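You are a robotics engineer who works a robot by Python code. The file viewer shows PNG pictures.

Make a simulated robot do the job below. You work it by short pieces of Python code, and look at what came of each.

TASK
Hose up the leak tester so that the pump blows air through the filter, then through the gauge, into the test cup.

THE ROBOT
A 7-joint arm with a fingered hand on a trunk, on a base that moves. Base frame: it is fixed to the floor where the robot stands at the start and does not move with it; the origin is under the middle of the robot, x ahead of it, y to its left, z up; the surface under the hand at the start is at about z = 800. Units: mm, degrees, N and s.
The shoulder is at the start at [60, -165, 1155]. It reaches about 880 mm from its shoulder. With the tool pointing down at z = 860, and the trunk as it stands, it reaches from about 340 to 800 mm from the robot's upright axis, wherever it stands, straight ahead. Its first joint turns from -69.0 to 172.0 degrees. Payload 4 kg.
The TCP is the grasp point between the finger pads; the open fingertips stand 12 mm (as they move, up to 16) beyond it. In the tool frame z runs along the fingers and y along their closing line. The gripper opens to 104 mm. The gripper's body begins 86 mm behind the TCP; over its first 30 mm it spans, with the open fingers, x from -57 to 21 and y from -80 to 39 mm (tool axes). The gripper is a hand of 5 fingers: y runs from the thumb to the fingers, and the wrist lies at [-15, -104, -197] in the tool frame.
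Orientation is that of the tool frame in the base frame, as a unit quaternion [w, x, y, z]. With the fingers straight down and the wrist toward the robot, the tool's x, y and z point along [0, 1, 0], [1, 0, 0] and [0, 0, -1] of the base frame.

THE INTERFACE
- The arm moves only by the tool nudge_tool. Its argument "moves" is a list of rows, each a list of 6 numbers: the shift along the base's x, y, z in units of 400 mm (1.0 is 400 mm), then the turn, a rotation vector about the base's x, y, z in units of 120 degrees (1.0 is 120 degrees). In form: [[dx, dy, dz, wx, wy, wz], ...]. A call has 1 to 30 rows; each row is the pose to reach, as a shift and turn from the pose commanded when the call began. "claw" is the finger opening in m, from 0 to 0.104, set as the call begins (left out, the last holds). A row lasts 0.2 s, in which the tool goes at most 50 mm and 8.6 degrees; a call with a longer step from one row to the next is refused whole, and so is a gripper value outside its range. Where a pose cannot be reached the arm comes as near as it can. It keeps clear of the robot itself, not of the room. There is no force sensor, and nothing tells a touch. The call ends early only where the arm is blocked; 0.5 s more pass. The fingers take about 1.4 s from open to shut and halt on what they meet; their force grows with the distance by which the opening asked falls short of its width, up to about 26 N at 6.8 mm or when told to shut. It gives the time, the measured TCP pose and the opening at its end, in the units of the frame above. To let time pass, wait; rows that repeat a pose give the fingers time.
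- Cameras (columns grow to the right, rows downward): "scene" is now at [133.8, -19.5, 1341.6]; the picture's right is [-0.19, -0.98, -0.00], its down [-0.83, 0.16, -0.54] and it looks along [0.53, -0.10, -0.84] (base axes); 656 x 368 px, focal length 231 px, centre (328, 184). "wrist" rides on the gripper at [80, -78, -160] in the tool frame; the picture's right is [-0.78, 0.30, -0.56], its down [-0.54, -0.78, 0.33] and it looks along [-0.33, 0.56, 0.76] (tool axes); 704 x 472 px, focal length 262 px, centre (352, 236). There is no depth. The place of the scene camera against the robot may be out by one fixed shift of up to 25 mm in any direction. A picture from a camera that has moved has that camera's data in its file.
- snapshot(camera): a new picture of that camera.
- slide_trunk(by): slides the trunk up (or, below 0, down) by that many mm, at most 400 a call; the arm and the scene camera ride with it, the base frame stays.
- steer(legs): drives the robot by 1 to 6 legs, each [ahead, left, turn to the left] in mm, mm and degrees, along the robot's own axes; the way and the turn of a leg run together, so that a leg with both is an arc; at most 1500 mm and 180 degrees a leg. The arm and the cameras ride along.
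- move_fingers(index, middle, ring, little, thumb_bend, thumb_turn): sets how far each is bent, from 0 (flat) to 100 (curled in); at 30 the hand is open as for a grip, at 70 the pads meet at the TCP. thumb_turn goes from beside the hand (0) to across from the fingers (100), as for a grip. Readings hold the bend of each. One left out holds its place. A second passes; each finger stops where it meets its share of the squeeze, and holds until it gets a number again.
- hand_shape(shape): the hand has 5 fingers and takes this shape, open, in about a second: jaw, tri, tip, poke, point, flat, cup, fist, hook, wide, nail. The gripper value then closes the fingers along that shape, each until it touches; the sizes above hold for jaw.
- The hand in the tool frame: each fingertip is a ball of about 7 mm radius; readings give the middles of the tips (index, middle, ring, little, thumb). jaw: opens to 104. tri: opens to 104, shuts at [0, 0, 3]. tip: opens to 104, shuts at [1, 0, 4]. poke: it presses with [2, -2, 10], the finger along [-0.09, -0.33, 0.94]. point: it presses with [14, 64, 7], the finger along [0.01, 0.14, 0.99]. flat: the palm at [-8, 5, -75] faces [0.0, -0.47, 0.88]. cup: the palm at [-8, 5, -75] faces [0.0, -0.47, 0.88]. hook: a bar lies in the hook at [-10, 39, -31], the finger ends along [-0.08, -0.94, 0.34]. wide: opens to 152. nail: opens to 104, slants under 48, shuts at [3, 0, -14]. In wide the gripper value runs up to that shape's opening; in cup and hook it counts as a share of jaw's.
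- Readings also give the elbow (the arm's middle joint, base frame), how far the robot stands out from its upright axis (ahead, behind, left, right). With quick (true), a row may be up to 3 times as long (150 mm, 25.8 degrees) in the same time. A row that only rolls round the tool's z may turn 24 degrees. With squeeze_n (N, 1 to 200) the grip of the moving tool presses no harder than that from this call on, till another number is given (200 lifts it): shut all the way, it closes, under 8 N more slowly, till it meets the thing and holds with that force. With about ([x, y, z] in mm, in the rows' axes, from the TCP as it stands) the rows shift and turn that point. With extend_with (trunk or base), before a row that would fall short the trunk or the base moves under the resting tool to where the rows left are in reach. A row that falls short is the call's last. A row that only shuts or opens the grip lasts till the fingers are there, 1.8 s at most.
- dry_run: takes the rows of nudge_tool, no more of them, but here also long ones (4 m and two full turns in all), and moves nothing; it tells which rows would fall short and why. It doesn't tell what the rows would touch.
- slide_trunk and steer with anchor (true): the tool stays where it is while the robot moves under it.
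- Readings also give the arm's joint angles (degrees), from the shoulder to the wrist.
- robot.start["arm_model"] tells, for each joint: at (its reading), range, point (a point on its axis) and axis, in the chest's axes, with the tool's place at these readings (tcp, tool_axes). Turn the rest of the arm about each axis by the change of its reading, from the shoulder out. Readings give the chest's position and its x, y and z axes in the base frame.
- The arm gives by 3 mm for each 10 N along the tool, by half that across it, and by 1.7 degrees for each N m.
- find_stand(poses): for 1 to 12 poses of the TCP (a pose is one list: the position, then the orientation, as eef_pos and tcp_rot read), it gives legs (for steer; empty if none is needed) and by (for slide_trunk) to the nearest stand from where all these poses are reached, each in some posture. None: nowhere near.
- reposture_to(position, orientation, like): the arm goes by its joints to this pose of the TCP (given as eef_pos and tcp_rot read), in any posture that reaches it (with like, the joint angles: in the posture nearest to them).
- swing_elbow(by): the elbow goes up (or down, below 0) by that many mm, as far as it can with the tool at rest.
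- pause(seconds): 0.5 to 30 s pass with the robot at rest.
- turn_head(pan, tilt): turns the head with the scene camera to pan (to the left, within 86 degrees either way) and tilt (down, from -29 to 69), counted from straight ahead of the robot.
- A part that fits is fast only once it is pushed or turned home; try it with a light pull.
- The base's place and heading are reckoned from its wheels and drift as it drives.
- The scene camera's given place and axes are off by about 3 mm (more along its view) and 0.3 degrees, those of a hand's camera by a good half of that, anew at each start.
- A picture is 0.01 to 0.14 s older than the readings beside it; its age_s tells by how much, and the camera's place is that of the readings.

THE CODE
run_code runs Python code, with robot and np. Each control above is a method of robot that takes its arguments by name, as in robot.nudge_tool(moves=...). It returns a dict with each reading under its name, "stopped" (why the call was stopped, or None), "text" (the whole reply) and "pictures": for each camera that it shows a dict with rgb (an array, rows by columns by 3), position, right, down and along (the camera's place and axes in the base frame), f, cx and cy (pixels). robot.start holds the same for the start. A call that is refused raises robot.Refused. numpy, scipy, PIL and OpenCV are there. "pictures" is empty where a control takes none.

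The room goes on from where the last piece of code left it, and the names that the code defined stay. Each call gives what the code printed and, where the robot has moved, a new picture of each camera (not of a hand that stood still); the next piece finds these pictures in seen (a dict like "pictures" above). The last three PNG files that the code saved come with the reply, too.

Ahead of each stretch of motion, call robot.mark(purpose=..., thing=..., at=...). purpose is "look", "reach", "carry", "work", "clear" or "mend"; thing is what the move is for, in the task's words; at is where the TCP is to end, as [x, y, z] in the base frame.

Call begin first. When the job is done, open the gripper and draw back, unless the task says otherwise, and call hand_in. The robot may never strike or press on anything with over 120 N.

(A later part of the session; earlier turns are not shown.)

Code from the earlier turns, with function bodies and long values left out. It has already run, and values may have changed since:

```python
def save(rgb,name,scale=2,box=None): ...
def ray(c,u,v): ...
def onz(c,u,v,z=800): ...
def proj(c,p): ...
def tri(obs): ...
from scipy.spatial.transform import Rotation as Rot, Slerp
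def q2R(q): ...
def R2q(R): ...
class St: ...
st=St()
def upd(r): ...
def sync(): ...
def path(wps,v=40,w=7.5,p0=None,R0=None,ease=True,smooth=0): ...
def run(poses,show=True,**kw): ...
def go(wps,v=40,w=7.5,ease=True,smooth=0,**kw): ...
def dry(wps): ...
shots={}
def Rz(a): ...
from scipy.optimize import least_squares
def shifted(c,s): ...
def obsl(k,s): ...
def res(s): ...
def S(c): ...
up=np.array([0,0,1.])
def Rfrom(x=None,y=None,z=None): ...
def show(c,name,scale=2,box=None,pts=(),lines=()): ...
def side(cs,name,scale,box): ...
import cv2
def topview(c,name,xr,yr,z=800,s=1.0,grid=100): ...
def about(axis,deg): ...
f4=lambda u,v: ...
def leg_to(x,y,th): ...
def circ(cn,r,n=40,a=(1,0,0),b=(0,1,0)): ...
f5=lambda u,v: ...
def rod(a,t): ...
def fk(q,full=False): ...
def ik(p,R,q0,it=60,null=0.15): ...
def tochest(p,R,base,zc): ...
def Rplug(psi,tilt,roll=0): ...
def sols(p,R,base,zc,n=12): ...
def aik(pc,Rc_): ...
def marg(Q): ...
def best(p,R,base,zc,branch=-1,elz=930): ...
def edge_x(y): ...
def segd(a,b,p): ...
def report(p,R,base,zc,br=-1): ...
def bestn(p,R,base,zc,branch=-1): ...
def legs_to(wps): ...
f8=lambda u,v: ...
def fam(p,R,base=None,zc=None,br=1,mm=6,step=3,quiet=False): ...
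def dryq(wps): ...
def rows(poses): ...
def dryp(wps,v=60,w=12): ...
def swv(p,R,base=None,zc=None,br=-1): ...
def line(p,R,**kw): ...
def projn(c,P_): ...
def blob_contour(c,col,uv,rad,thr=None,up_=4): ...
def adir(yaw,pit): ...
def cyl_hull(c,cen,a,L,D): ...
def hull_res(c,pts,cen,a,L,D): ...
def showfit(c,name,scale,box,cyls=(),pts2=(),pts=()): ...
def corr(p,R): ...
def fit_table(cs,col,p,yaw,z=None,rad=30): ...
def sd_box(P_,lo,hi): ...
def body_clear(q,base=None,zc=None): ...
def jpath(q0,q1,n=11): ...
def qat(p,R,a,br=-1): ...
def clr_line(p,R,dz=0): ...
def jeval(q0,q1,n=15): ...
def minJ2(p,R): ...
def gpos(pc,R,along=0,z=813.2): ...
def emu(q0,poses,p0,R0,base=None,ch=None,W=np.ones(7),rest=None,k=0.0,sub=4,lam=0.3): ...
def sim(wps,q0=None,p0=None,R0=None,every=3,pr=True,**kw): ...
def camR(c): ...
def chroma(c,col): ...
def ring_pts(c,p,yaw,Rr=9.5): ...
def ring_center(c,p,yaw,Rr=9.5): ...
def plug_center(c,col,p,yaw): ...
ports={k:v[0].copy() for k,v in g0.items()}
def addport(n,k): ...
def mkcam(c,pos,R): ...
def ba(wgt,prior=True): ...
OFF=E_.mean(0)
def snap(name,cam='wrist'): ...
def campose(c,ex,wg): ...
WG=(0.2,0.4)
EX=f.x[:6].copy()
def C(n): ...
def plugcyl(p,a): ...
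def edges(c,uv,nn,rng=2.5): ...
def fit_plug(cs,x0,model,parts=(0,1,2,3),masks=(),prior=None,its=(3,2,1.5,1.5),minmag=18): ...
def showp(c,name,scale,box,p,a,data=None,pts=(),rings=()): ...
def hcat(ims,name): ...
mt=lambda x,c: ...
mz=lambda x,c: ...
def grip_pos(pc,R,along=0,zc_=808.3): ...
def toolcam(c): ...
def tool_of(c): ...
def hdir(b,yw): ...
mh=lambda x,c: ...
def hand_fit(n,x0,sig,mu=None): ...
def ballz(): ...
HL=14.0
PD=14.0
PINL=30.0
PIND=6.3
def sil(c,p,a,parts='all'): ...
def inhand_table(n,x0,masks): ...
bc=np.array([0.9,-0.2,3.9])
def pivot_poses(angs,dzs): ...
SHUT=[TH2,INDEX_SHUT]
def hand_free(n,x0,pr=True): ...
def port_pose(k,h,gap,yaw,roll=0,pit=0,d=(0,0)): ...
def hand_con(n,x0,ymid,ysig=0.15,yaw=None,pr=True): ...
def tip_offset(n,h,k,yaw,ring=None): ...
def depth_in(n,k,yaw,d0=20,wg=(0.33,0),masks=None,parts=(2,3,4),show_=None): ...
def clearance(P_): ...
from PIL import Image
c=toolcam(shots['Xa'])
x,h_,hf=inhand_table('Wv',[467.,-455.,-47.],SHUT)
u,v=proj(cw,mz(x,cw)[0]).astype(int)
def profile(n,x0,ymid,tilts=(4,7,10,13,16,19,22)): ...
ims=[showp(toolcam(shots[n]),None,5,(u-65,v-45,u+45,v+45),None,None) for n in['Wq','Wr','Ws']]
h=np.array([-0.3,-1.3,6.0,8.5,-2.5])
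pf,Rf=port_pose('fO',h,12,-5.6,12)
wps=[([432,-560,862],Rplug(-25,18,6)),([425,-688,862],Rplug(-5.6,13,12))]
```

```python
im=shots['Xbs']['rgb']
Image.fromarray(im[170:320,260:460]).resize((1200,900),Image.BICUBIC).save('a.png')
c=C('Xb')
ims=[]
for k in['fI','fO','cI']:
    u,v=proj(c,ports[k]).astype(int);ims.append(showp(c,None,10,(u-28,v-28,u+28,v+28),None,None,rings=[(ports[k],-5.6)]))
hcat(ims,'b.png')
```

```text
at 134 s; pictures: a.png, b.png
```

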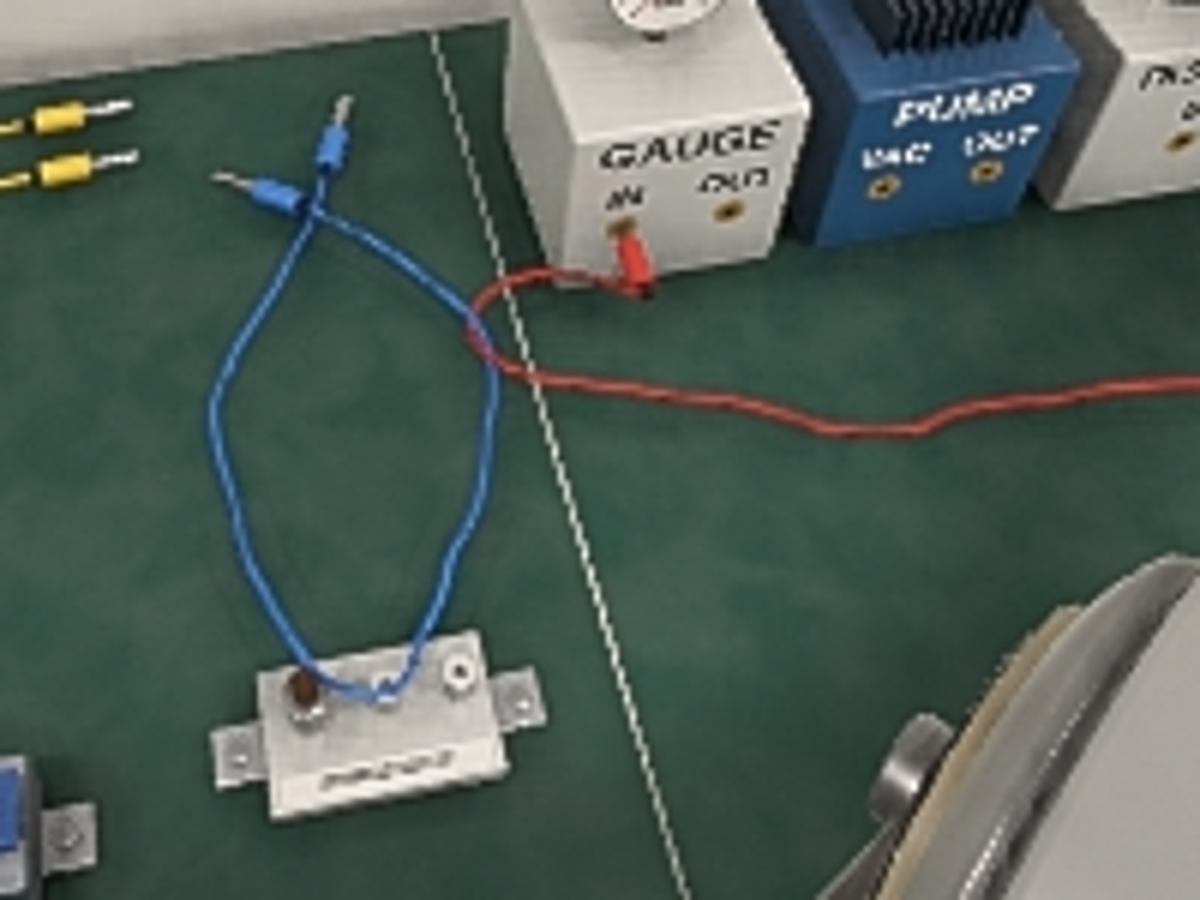

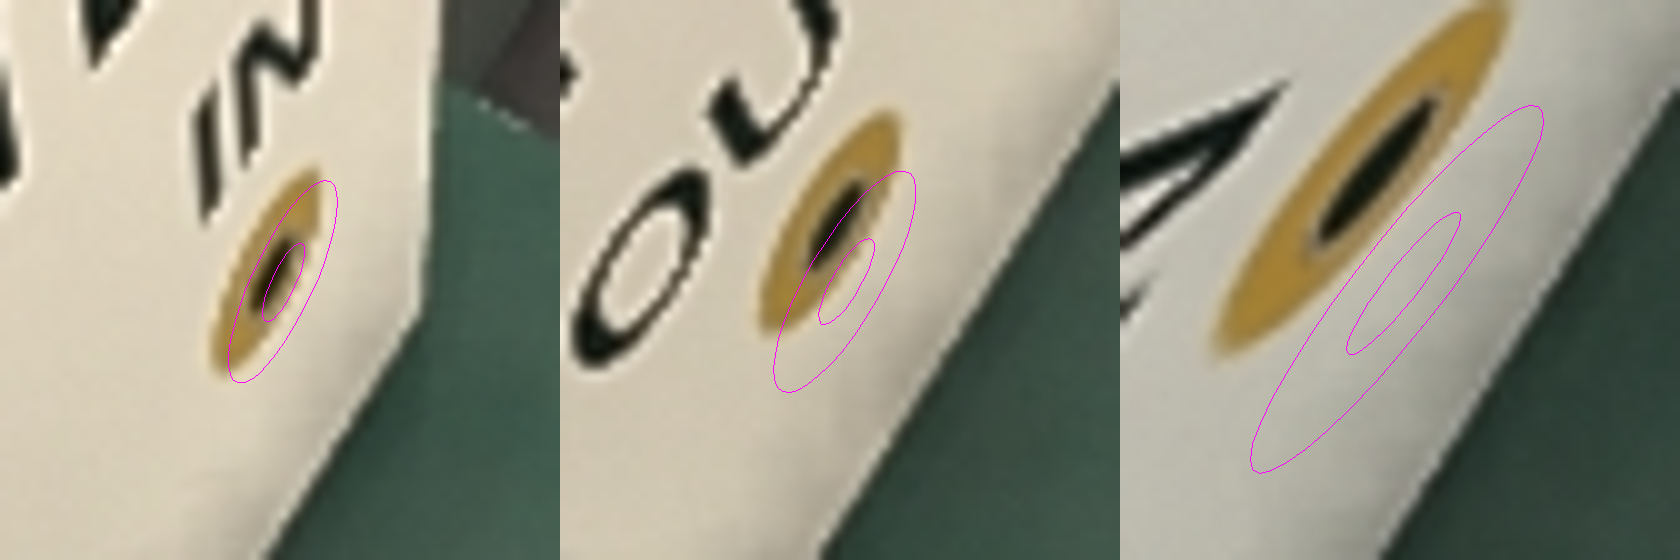

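```python
est={}
for k,g in[('fI',(-1.3,-1)),('fO',(-1.5,-5.8)),('cI',(-3.5,-10.8))]:
    uv=proj(c,ports[k])+g;p=onz(c,*uv,849.7)
    for it in range(2):
        uv,dr,sd=ring_center(c,p,-5.6,9.0);p=onz(c,*uv,849.7)
    est[k]=p;print(k,uv,p,round(dr,2),round(sd,2))
d=est['fO']-est['fI'];print('spacing',np.linalg.norm(d),'yaw',np.degrees(np.arctan2(-d[0],d[1])))
d=ports['gI']-ports['gO'];print('gauge spacing',np.linalg.norm(d));d=ports['pV']-ports['pO'];print('pump spacing',np.linalg.norm(d))
d=ports['gI']-est['fI'];print('line yaw',np.degrees(np.arctan2(-d[0],d[1])))
for k in['gI','gO','pV','pO']: print(k,(ports[k]-ports['gI'])@adir(-5.5,0),(ports[k]-ports['gI'])@np.cross(up,adir(-5.5,0)))
for k in est: print(k,(est[k]-ports['gI'])@adir(-5.5,0),(est[k]-ports['gI'])@np.cross(up,adir(-5.5,0)))
ims=[]
for k in['fI','fO','cI']:
    u,v=proj(c,est[k]).astype(int);ims.append(showp(c,None,10,(u-28,v-28,u+28,v+28),None,None,rings=[(est[k],-5.6)]))
hcat(ims,'b.png')
ct=toolcam(shots['Xb'])
showp(ct,'a.png',9,(275,240,385,330),None,None)
profile('Xb',[0,0,5.5],-1.5,tilts=(-2,1,4,7,10,13,16))
```

```text
fI [259.77 157.24] [ 524.04 -766.09  849.7 ] -0.0 0.15
fO [219.2  218.28] [ 529.72 -706.41  849.7 ] -0.07 0.13
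cI [102.97 392.82] [ 541.   -588.78  849.7 ] -0.21 0.19
spacing 59.941052481698236 yaw -5.432289392721287
gauge spacing 59.77309137854866
pump spacing 60.00519417893331
line yaw -5.282269301060234
gI 0.0 0.0
gO -0.07636546075502322 -59.77273405157363
pV 0.08077175217496688 -147.37951807715996
pO 0.27032856882050904 -207.38120031232222
fI 1.915280721545549 -504.0032215269612
fO 1.8444440184891644 -444.0622109017206
cI 1.805364702190641 -325.8910688504587
Xb tilt -2 [ 1.95  5.73 -0.17] 0.693 48 tip [45.93 -1.63  4.19]
Xb tilt 1 [1.44 5.72 1.2 ] 0.642 48 tip [45.43 -0.58  6.49]
Xb tilt 4 [1.15 5.77 2.6 ] 0.589 48 tip [45.    0.5   8.84]
Xb tilt 7 [0.97 5.84 4.02] 0.561 48 tip [44.54  1.59 11.19]
Xb tilt 10 [0.73 5.76 5.31] 0.564 48 tip [43.88  2.57 13.37]
Xb tilt 13 [0.92 5.99 6.85] 0.51 48 tip [43.48  3.74 15.82]
Xb tilt 16 [0.87 5.94 8.08] 0.522 49 tip [42.75  4.68 17.95]
at 134 s; pictures: b.png, a.png
```

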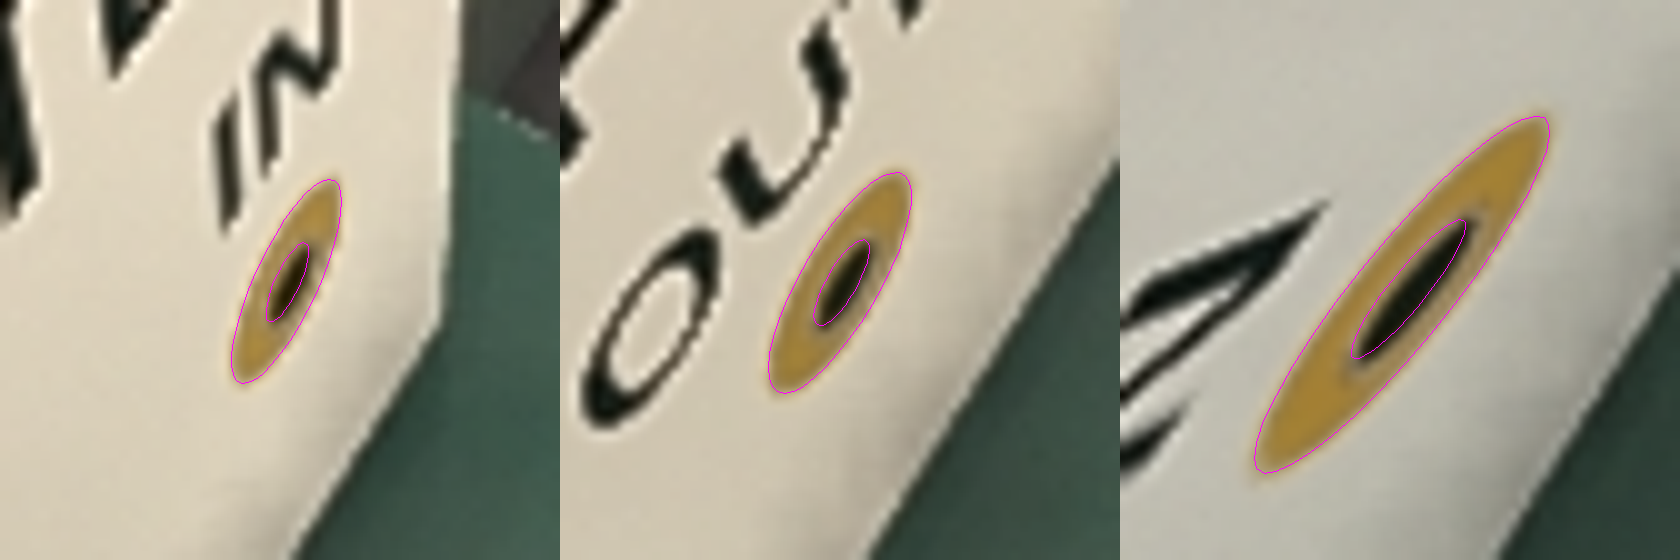

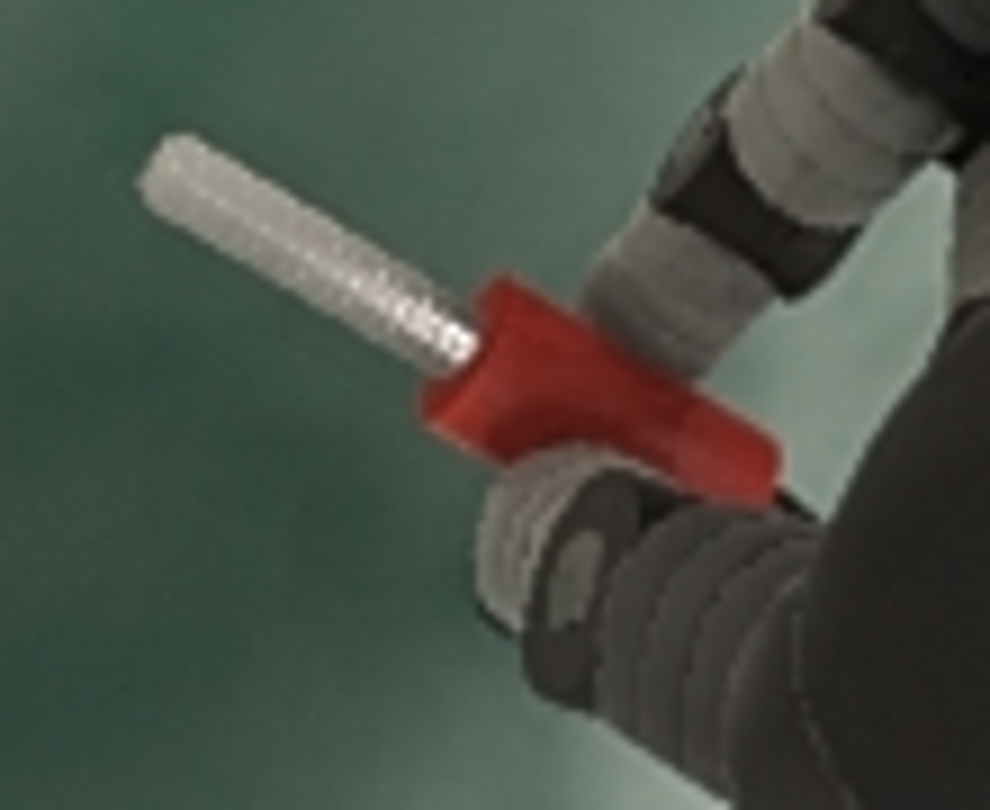

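```python
for k in est: ports[k]=est[k]
from scipy.ndimage import gaussian_filter, binary_dilation, binary_erosion
def hat(x,lo,hi,n):
    t=np.clip((x-lo)/(hi-lo),0,1)*(n-1);return np.stack([np.clip(1-abs(t-i),0,1) for i in range(n)],-1)
def render(c,p,a,box,ss=4):
    us=box[0]+(np.arange((box[2]-box[0])*ss)+.5)/ss;vs=box[1]+(np.arange((box[3]-box[1])*ss)+.5)/ss
    U,V=np.meshgrid(us,vs)
    d=c['along']+((U-c['cx'])/c['f'])[...,None]*c['right']+((V-c['cy'])/c['f'])[...,None]*c['down'];d/=np.linalg.norm(d,axis=2)[...,None]
    o=c['position']-p;e1=o-a*(o@a);D=np.linalg.norm(e1);e1/=D;e2=np.cross(a,e1);oa=o@a
    d1,d2,da=d@e1,d@e2,d@a;dn=np.hypot(d1,d2)
    s=D*d2/dn            # lateral miss distance of the ray
    tm=-D*d1/dn**2       # ray length at the closest approach
    px=np.linalg.norm(o)/c['f']/ss*1.2
    sm=lambda z:np.clip(z/px+.5,0,1)
    def cyl(r):
        hh=np.sqrt(np.clip(r*r-s*s,0,None))/dn
        return oa+(tm-hh)*da,oa+(tm+hh)*da,sm(r-abs(s))
    a0,a1,inb=cyl(PD/2)
    side=inb*sm(HL-a0)*sm(a0+HL)
    face=inb*sm(a0-HL)*sm(HL-a1)
    back=inb*sm(-HL-a0)*sm(a1+HL)
    r=PIND/2;b0,b1,inp=cyl(r);L=HL+PINL-r
    pin=inp*sm(b0-HL)*sm(L-b0)*(1-side)
    q=a*L-o;ms=np.linalg.norm(q-(d@q)[...,None]*d,axis=2)
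    tip=sm(r-ms)*(1-pin)
    face=face*(1-pin);bg=np.clip(1-side-face-pin-tip-back,0,1)
    x=(U-U.mean())/40;y=(V-V.mean())/40
    F=[bg[...,None]*np.stack([np.ones_like(x),x,y,x*x,x*y,y*y,x**3],-1),
       (face+back)[...,None]*hat(s,-7,7,3),
       side[...,None]*(hat(s,-7,7,6)[...,None]*hat(a0,-HL,HL,4)[...,None,:]).reshape(*s.shape,-1),
       pin[...,None]*(hat(s,-r,r,5)[...,None]*hat(b0,HL,L,3)[...,None,:]).reshape(*s.shape,-1),
       tip[...,None]*hat(s,-r,r,3)]
    F=np.concatenate(F,-1);H,W=box[3]-box[1],box[2]-box[0]
    return F.reshape(H,ss,W,ss,-1).mean((1,3)),1-bg.reshape(H,ss,W,ss).mean((1,3))
def rfit(c,x0,model,masks=SHUT,prior=None,sig=0.55,name=None,steps=None,grow=3,mg=1.0):
    x0=np.array(x0,float);uv=sil(c,*model(x0,c))[0]
    box=tuple(int(v) for v in np.r_[uv.min(0)-7,uv.max(0)+8])
    im=np.asarray(c['rgb']).astype(float)[box[1]:box[3],box[0]:box[2]]
    F,fg=render(c,*model(x0,c),box);ok=binary_dilation(fg>.3,iterations=grow)
    Y,X=np.nonzero(ok)
    for m in masks:
        for y_,x_ in zip(Y,X):
            if cv2.pointPolygonTest(m,(float(x_+box[0]+.5),float(y_+box[1]+.5)),True)>-mg: ok[y_,x_]=False
    def ev(x):
        F=gaussian_filter(render(c,*model(x,c),box)[0],(sig,sig,0));A=F[ok]
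        co=np.linalg.solve(A.T@A+1e-3*np.eye(A.shape[1]),A.T@im[ok]);return F,co,(A@co-im[ok])
    def res(dx):
        r=ev(x0+dx)[2].ravel()/8
        return np.r_[r,prior(x0+dx)] if prior else r
    def jac(dx):
        r0=res(dx);return np.stack([(res(dx+e*0.05)-r0)/0.05 for e in np.eye(len(dx))],1)
    f=least_squares(res,np.zeros(len(x0))+1e-3,jac,loss='soft_l1',x_scale=1.0,max_nfev=25,xtol=1e-3,method='trf')
    x=x0+f.x;F,co,r=ev(x)
    if name:
        o=np.clip(F@co,0,255)*ok[...,None];Image.fromarray(np.hstack([im,o]).astype('uint8')).resize(((box[2]-box[0])*2*9,(box[3]-box[1])*9),Image.BICUBIC).save(name)
    return x,np.sqrt((r**2).mean()),f.cost
import time
t0=time.time()
for n,x0 in[('Wv',[-.4,-1.3,6,8,-3.5]),('Wr',[1.1,-.25,4.8,16.5,-2.5]),('Xb',[1.3,-1.5,5.7,3,2])]:
    y0=x0[1]
    x,rms,cost=rfit(toolcam(shots[n]),x0,mh,prior=lambda x:np.array([(x[1]-y0)*1.0]*10),name='a.png')
    print(n,x,round(rms,2),round(cost),time.time()-t0)
```

```text
Wv [-0.23 -1.61  5.64  6.82 -2.77] 12.22 2071 11.9683837890625
Wr [ 0.41  0.7   7.11 11.26 -4.82] 8.28 1025 30.007385969161987
Xb [ 0.87 -1.25  6.2   2.26  1.66] 8.36 996 38.68350625038147
at 134 s; pictures: a.png
```

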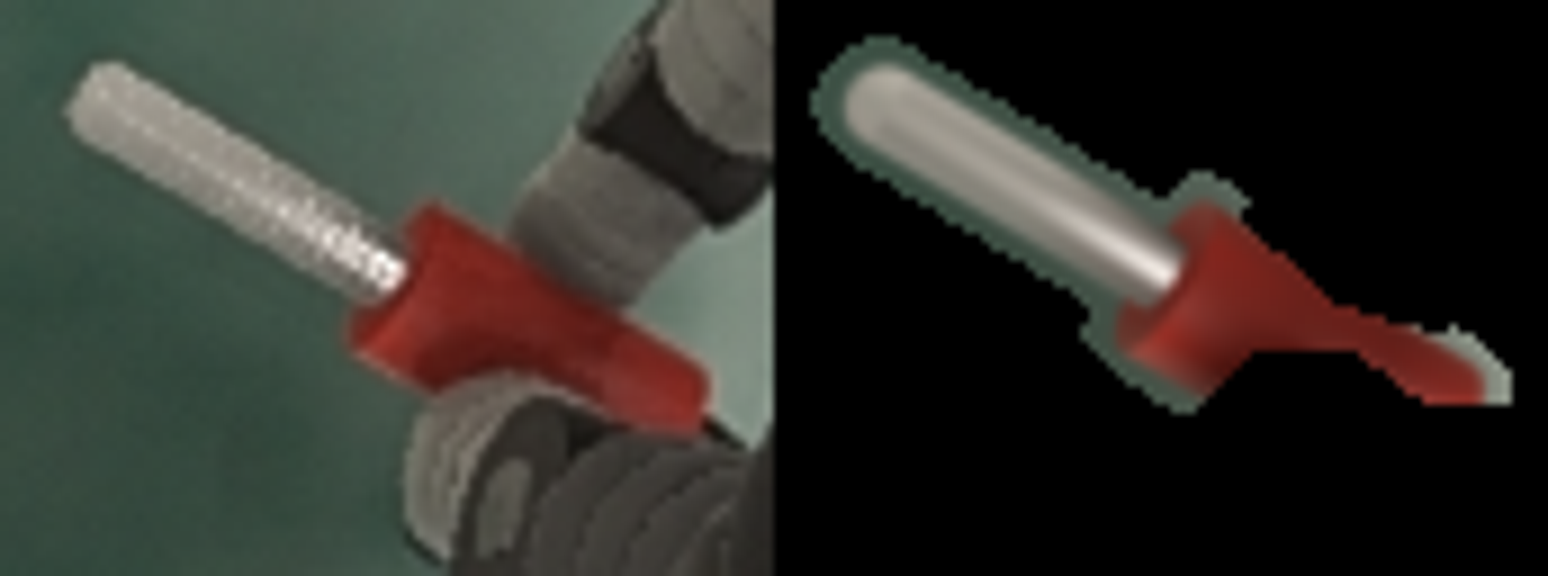

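```python
YW=-5.3
h=np.array([0.9,-1.25,6.2,3.3,2.2])
pf,Rf=port_pose('fO',h,9,YW,12);print(pf)
sim([(pf,Rf),(pf+adir(YW,0)*40,Rf)])
go([(pf,Rf)],v=18,w=4)
snap('Xc');print(st.r['fingertips'])
ct=toolcam(shots['Xc'])
x,rms,cost=rfit(ct,h,mh,prior=lambda x:np.array([(x[1]+1.4)*1.0]*10),name='a.png');print(x,rms)
print(tip_offset('Xc',x+[0,0,0,1.1,0.5],'fO',YW))
cc=C('Xc');showp(cc,'b.png',8,(255,215,385,330),None,None,rings=[(ports['fO'],YW)])
```

```text
[ 474.7  -703.28  854.8 ]
4 rows; end [ -3  55  74  40   1 -74  47] min margin 34 joint 6 row 1 arm clear 51 body -10 [7, 0] min|J6| 74 maxJ2 55
t 135.7 pos [ 477.3 -705.   854.5] err [ 2.6  -1.72 -0.3 ] rot err [0.19 0.39 0.03] gap 7.3 stopped None q [-8.4, 49.2, 79.6, 52.8, 1.8, -79.4, 43.7] elbow [251.8, -386.7, 1036.6]
[[1.2, 8.3, 4.0], [-9.4, -1.5, -59.5], [-25.3, -3.9, -65.3], [-36.3, -5.1, -71.4], [0.6, -13.6, 1.9]]
[ 0.9  -1.27  6.23  3.49  2.23] 16.002818140229405
(array([ 8.46, -0.2 , -1.79]), array([-0.23, -1.58]))
at 136 s; pictures: scene, wrist, a.png, b.png
```

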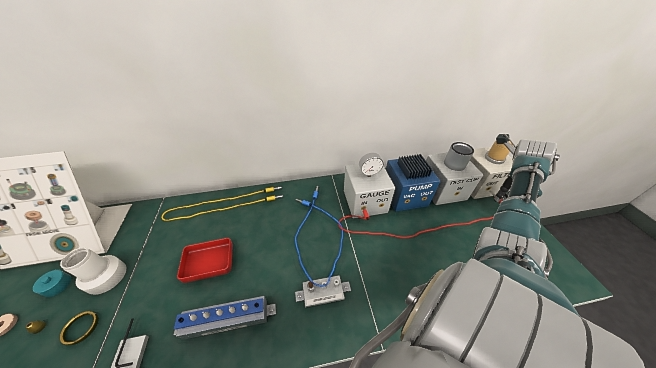

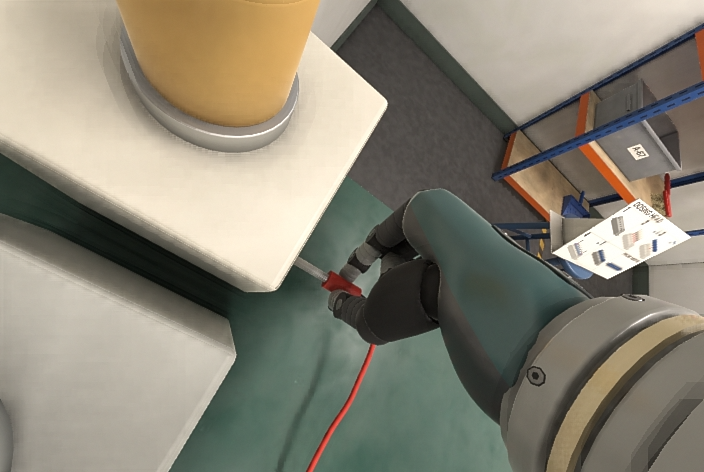

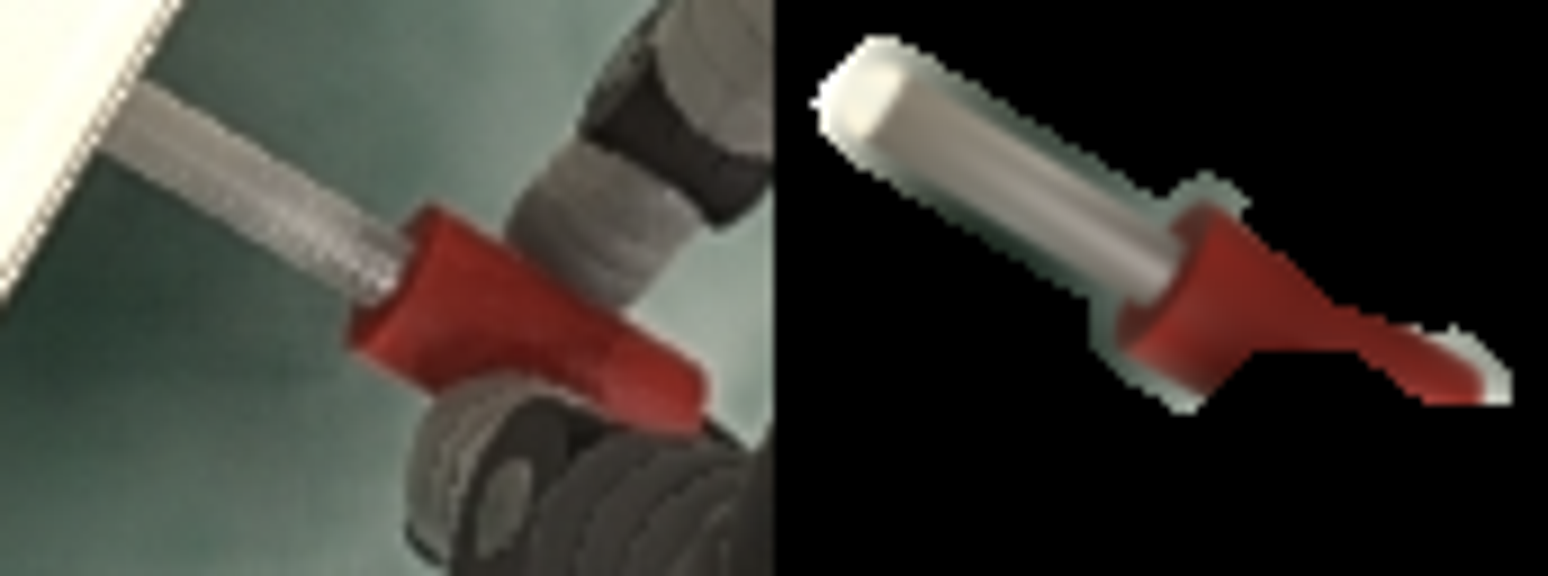

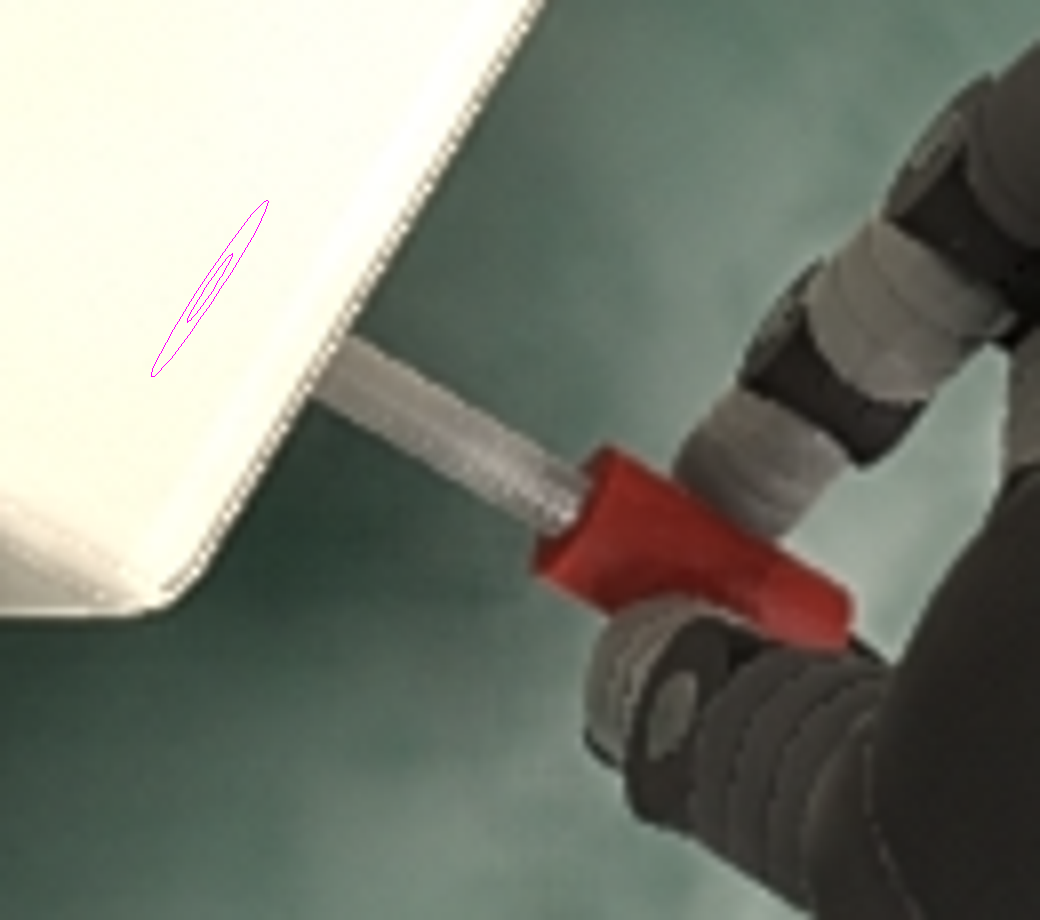

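```python
print(WG,EX)
for wg in[(0,0),(0.33,0),(1,1)]:
    cb=campose(shots['Xb'],EX,wg);cc=campose(shots['Xc'],EX,wg)
    P_=onz(cb,219.2,218.28,849.7);P2=onz(cb,259.77,157.24,849.7)
    tp_,tR_=tool_of(cc);tip=tp_+tR_.apply(h[:3]+44*hdir(*h[3:]));d=tip-P_;a_w=adir(YW,0)
    print(wg,P_,np.linalg.norm(P_-P2).round(2),'tip off',np.array([-(d@a_w),d@np.cross(up,a_w),d[2]]))
```

```text
(0.2, 0.4) [-0.87 -0.77 -1.32 -0.1   0.04  0.16]
(0, 0) [ 529.62 -706.83  849.7 ] 59.88 tip off [ 8.48  0.77 -1.17]
(0.33, 0) [ 529.75 -706.54  849.7 ] 59.78 tip off [ 8.13  0.08 -1.2 ]
(1, 1) [ 530.05 -705.35  849.7 ] 59.92 tip off [ 7.86 -2.29 -0.08]
at 136 s; pictures: none, as the robot has not moved
```

```python
a_w=adir(YW,0);l_w=np.cross(up,a_w)
robot.mark(purpose='work',thing='red hose plug into filter OUT',at=[float(v) for v in st.p+a_w*30])
p0=st.p+0.4*l_w+0.5*up
run([(p0+a_w*s,st.R) for s in(4,8,11,13.5)])
snap('Xd');print(st.r['fingertips'])
ims=[showp(toolcam(shots[n]),None,7,(275,235,385,330),*mh(h,0)) for n in['Xc','Xd']];hcat(ims,'a.png')
```

```text
t 136.9 pos [ 489.7 -705.2  855.9] err [ 1.52 -1.07  0.6 ] rot err [0.06 0.17 0.01] gap 7.3 stopped None q [-6.6, 51.0, 77.7, 49.8, 1.5, -78.3, 44.6] elbow [266.1, -390.7, 1040.6]
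[[1.2, 8.3, 4.0], [-9.4, -1.5, -59.5], [-25.3, -3.9, -65.3], [-36.3, -5.1, -71.4], [0.6, -13.6, 1.9]]
at 137 s; pictures: scene, wrist, a.png
```

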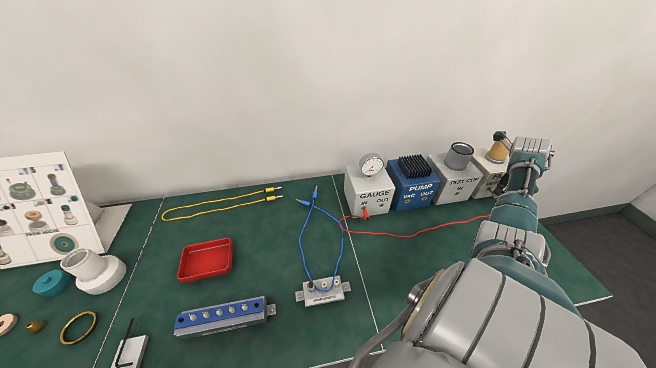

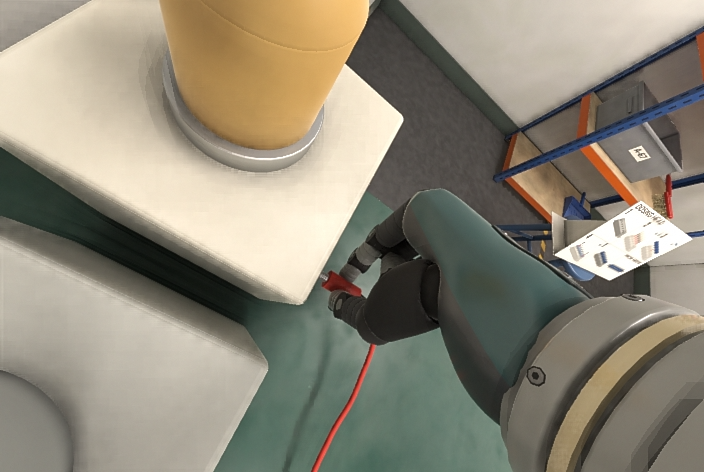

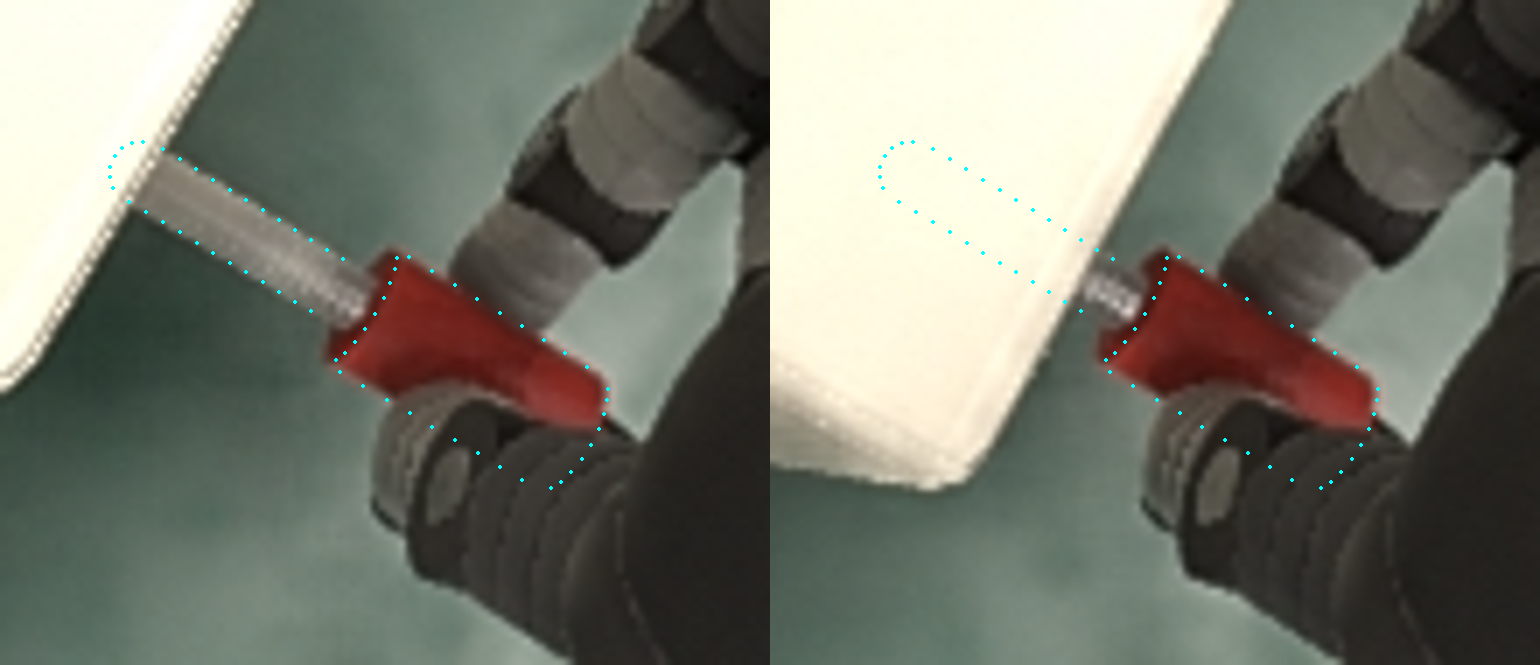

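```python
Ri=st.R;c0=p0+Ri.apply(h[:3])
def ins(s,an,c0=None,Ri=None,hh=None):
    R=Ri*Rot.from_euler('y',an,degrees=True);return (c0+a_w*s-R.apply(hh[:3]),R)
kw=dict(c0=c0,Ri=Ri,hh=h)
run([ins(s,an,**kw) for s,an in[(17,1),(21,4),(25,8),(29,11),(32,12),(35,12),(36,12)]])
snap('Xe');print(st.r['fingertips'])
ims=[showp(toolcam(shots[n]),None,7,(275,235,385,330),*mh(h,0)) for n in['Xd','Xe']];hcat(ims,'a.png')
```

```text
t 139.1 pos [ 507.4 -707.1  855.4] err [-1.94 -1.04  0.49] rot err [ 0.06  0.6  -0.1 ] gap 7.1 stopped None q [-5.3, 47.3, 82.7, 53.7, 4.1, -72.2, 46.3] elbow [259.6, -378.3, 1025.5]
[[2.0, 7.5, 3.9], [-9.4, -1.5, -59.5], [-25.3, -3.9, -65.3], [-36.3, -5.1, -71.4], [-3.5, -13.1, 2.6]]
at 139 s; pictures: scene, wrist, a.png
```

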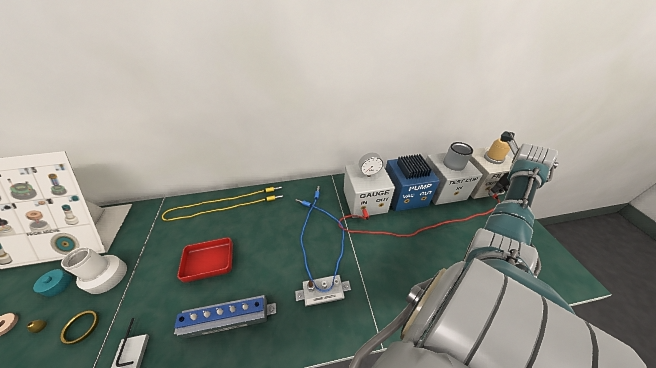

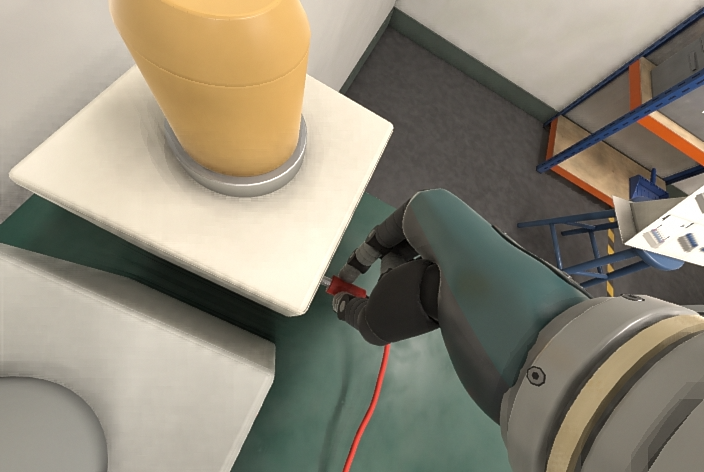

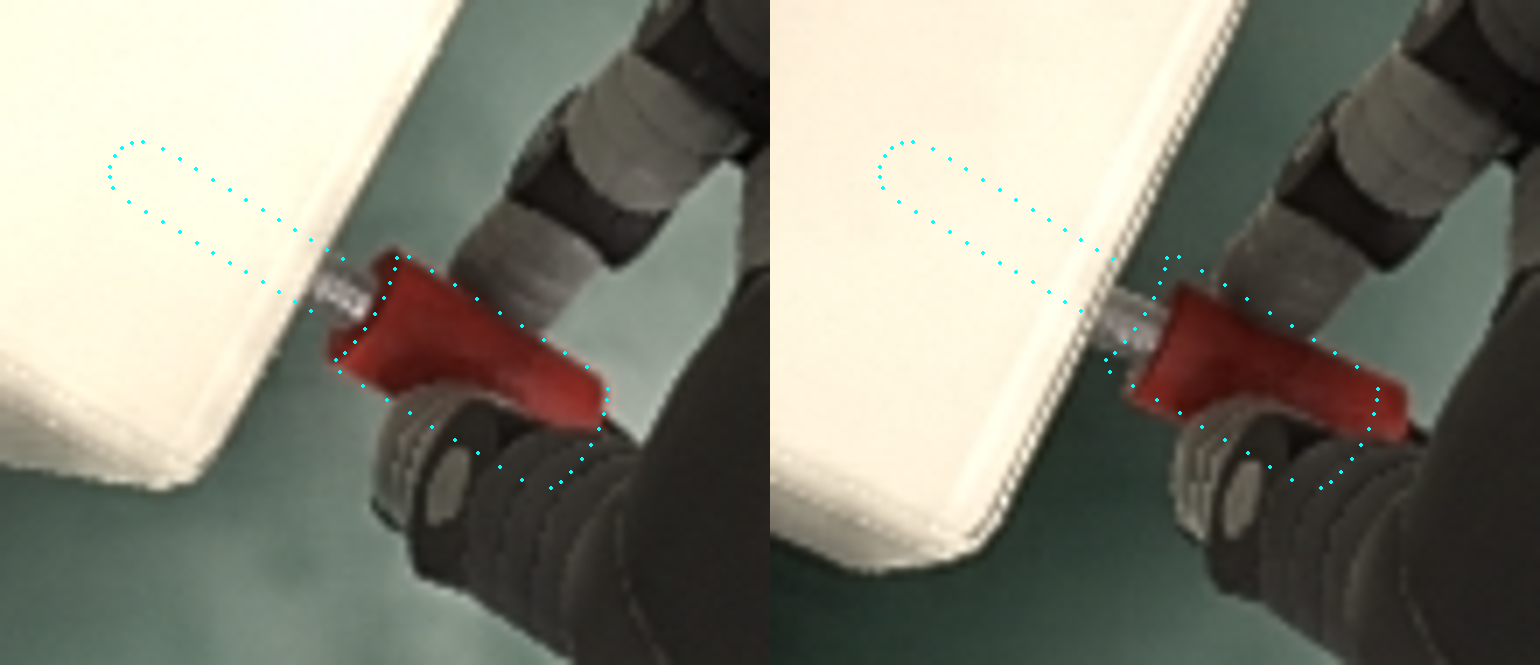

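```python
for wg in[(0,0),(0.33,0),(1,0)]:
    depth_in('Xe','fO',YW,d0=16,wg=wg,show_='a.png' if wg[0]==0.33 else None)
for n in['Wt','Wu']:
    depth_in(n,'gI',-5.6,d0=16,show_='b.png' if n=='Wt' else None)
    s=shots[n];print(s['tp']-s['cp'])
depth_in('Xd','fO',YW,d0=3)
```

```text
Xe fO pin depth 24.7 side 0.5 rms 0.21
Xe fO pin depth 25.3 side 0.6 rms 0.22
Xe fO pin depth 26.5 side 0.9 rms 0.23
Wt gI pin depth 23.4 side -0.1 rms 0.26
[-5.69 -0.98  0.72]
Wu gI pin depth 20.3 side 1.6 rms 0.52
[ 3.65 -0.64  1.12]
Xd fO pin depth 6.6 side 0.8 rms 0.61
at 139 s; pictures: a.png, b.png
```

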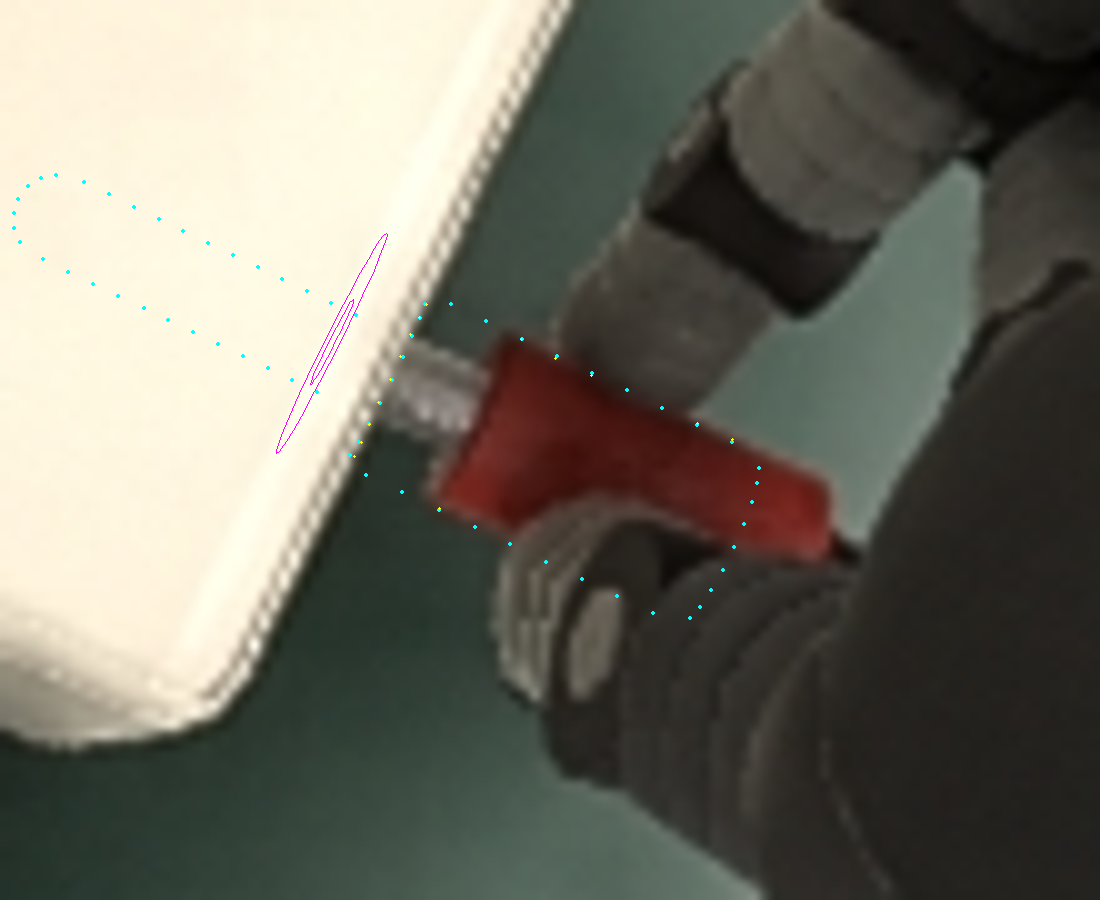

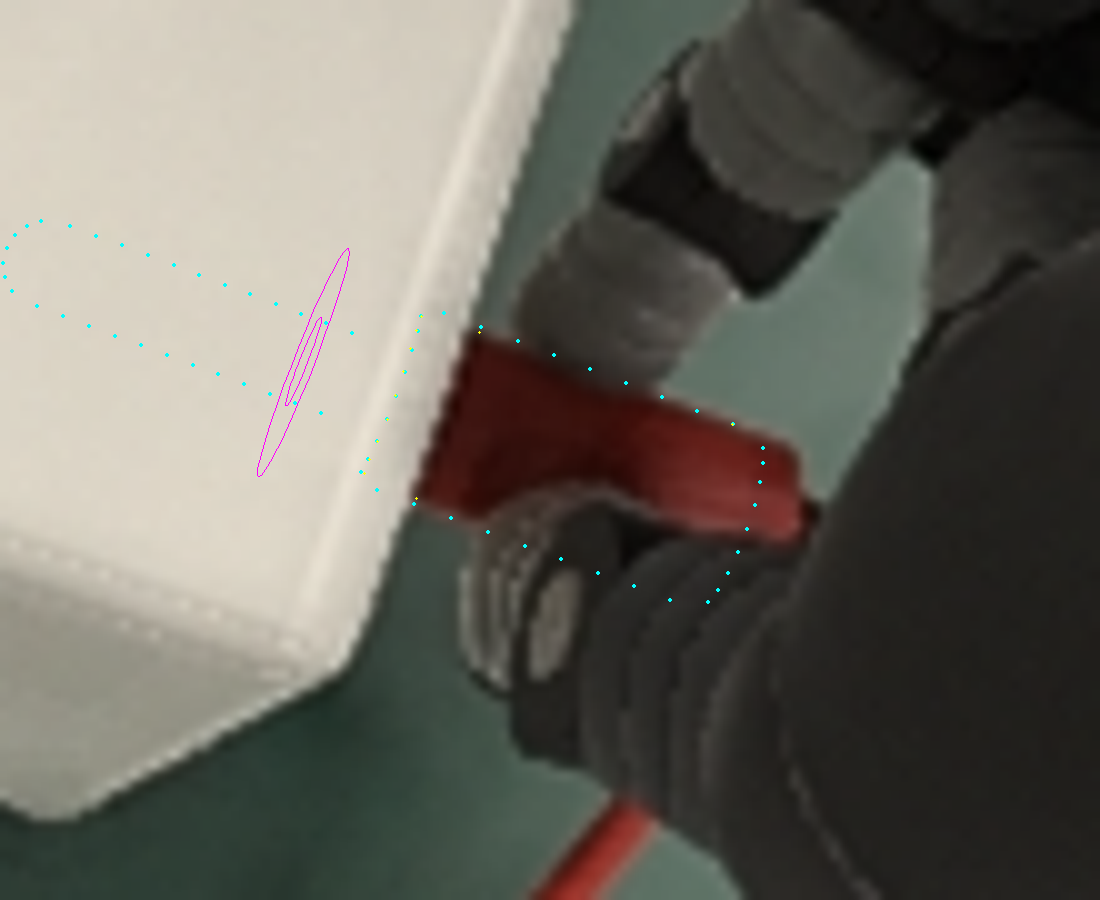

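```python
def depth2(n,k,yaw,col,wg=(0.33,0),name=None,front=True):
    c=campose(shots[n],EX,wg);a_=adir(yaw,0);l=np.cross(up,a_)
    ch=chroma(c,col).astype('f4');out={}
    m=lambda x,c:(ports[k]+a_*(x[0]-PINL-HL)+x[1]*l,a_)
    ds=np.arange(-5,36,0.1)
    for part in(3,4):
        vals=[]
        for d in ds:
            uv,nn,pid=sil(c,*m([d,0],c));s=pid==part;uv,nn=uv[s],nn[s]
            ok=np.array([all(cv2.pointPolygonTest(mm,(float(u),float(v)),True)<2 for mm in SHUT[:1]) for u,v in uv]);ok[[0,-1]]=False
            if ok.sum()<2: vals.append(0);continue
            f=lambda q:cv2.remap(ch,(q[None,:,0]-.5).astype('f4'),(q[None,:,1]-.5).astype('f4'),cv2.INTER_LINEAR)[0]
            vals.append((f(uv-nn*1.0)-f(uv+nn*1.0))[ok].mean())
        vals=np.array(vals);j=vals.argmax();w_=np.clip(vals-0.6*vals[j],0,None)*(abs(ds-ds[j])<2)
        out[part]=(round(float(w_@ds/w_.sum()),1),round(float(vals[j]),2))
    print(n,k,'depth by front',out[3],'by tail',out[4])
    if name:
        x=[out[4][0],0];u,v=proj(c,m(x,c)[0]).astype(int);showp(c,name,10,(u-55,v-45,u+55,v+45),*m(x,c),rings=[(ports[k],yaw)])
    return out
for wg in[(0,0),(0.5,0),(1,0)]:
    depth2('Xe','fO',YW,'r',wg,'a.png');depth2('Wt','gI',-5.6,'r',wg);depth2('Wu','gI',-5.6,'r',wg);depth2('Xd','fO',YW,'r',wg)
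```

```text
Xe fO depth by front (18.1, 33.53) by tail (18.4, 47.84)
Wt gI depth by front (19.5, 22.09) by tail (19.9, 41.45)
Wu gI depth by front (20.8, 24.37) by tail (20.2, 41.24)
Xd fO depth by front (6.0, 31.27) by tail (6.0, 44.67)
Xe fO depth by front (19.0, 32.92) by tail (19.4, 47.68)
Wt gI depth by front (19.6, 22.8) by tail (20.0, 41.97)
Wu gI depth by front (20.9, 24.41) by tail (20.4, 41.47)
Xd fO depth by front (5.9, 33.09) by tail (5.6, 50.19)
Xe fO depth by front (19.9, 32.17) by tail (20.3, 47.6)
Wt gI depth by front (19.7, 22.52) by tail (20.1, 42.28)
Wu gI depth by front (21.1, 24.49) by tail (20.6, 41.87)
Xd fO depth by front (5.8, 33.87) by tail (5.2, 52.96)
at 139 s; pictures: a.png
```

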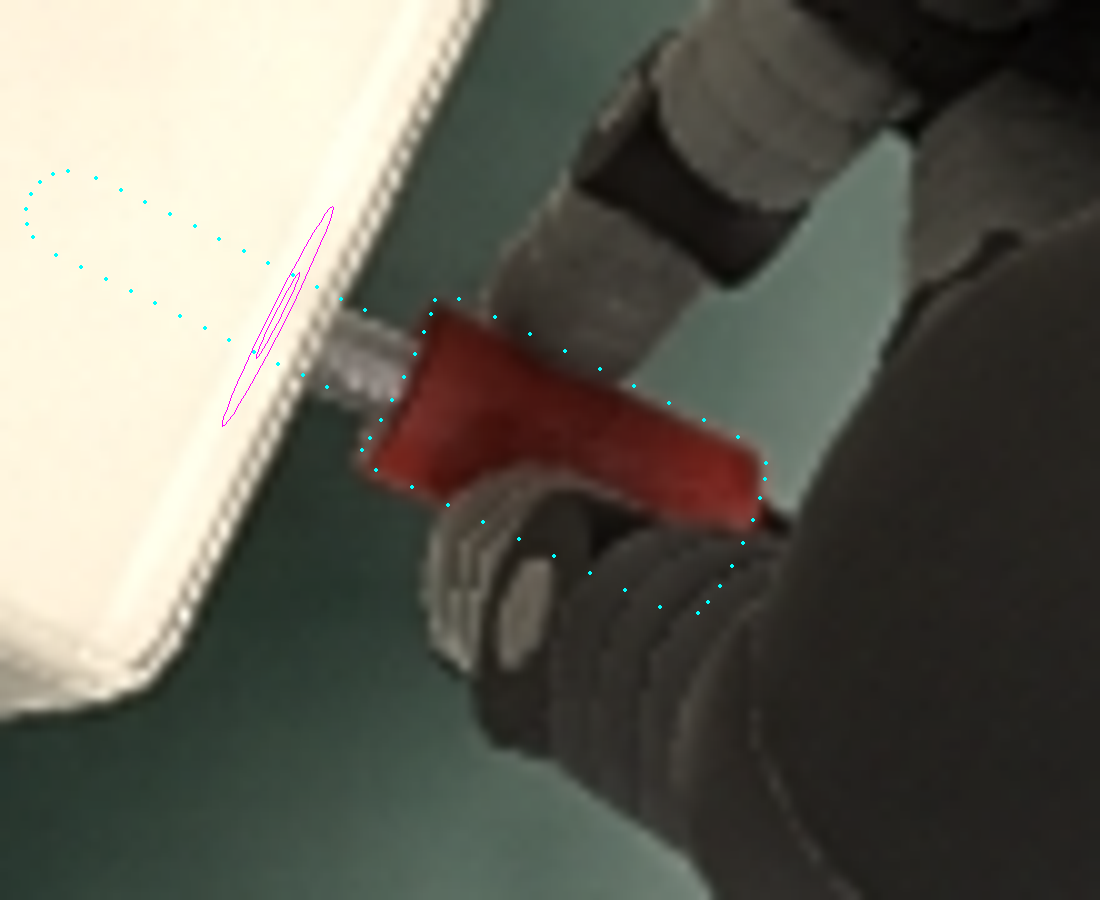

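```python
run([ins(s,12,**kw) for s in(38,38,33,28,25,24.5)])
snap('Xf');print(st.r['fingertips'])
for wg in[(0,0),(1,0)]: depth2('Xf','fO',YW,'r',wg,'a.png')
```

```text
t 140.7 pos [ 501.6 -707.9  860.2] err [ 3.71 -2.9   5.29] rot err [-0.45 -0.19 -0.02] gap 7.5 stopped None q [-6.3, 46.0, 84.0, 56.6, 4.8, -72.9, 45.7] elbow [252.6, -376.7, 1022.2]
[[2.9, 5.3, 3.1], [-8.9, -3.3, -56.3], [-24.8, -4.6, -64.0], [-36.1, -5.6, -68.5], [2.9, -7.9, 0.7]]
Xf fO depth by front (17.6, 32.73) by tail (21.0, 2.35)
Xf fO depth by front (17.7, 33.93) by tail (21.1, 1.76)
at 141 s; pictures: scene, wrist, a.png
```

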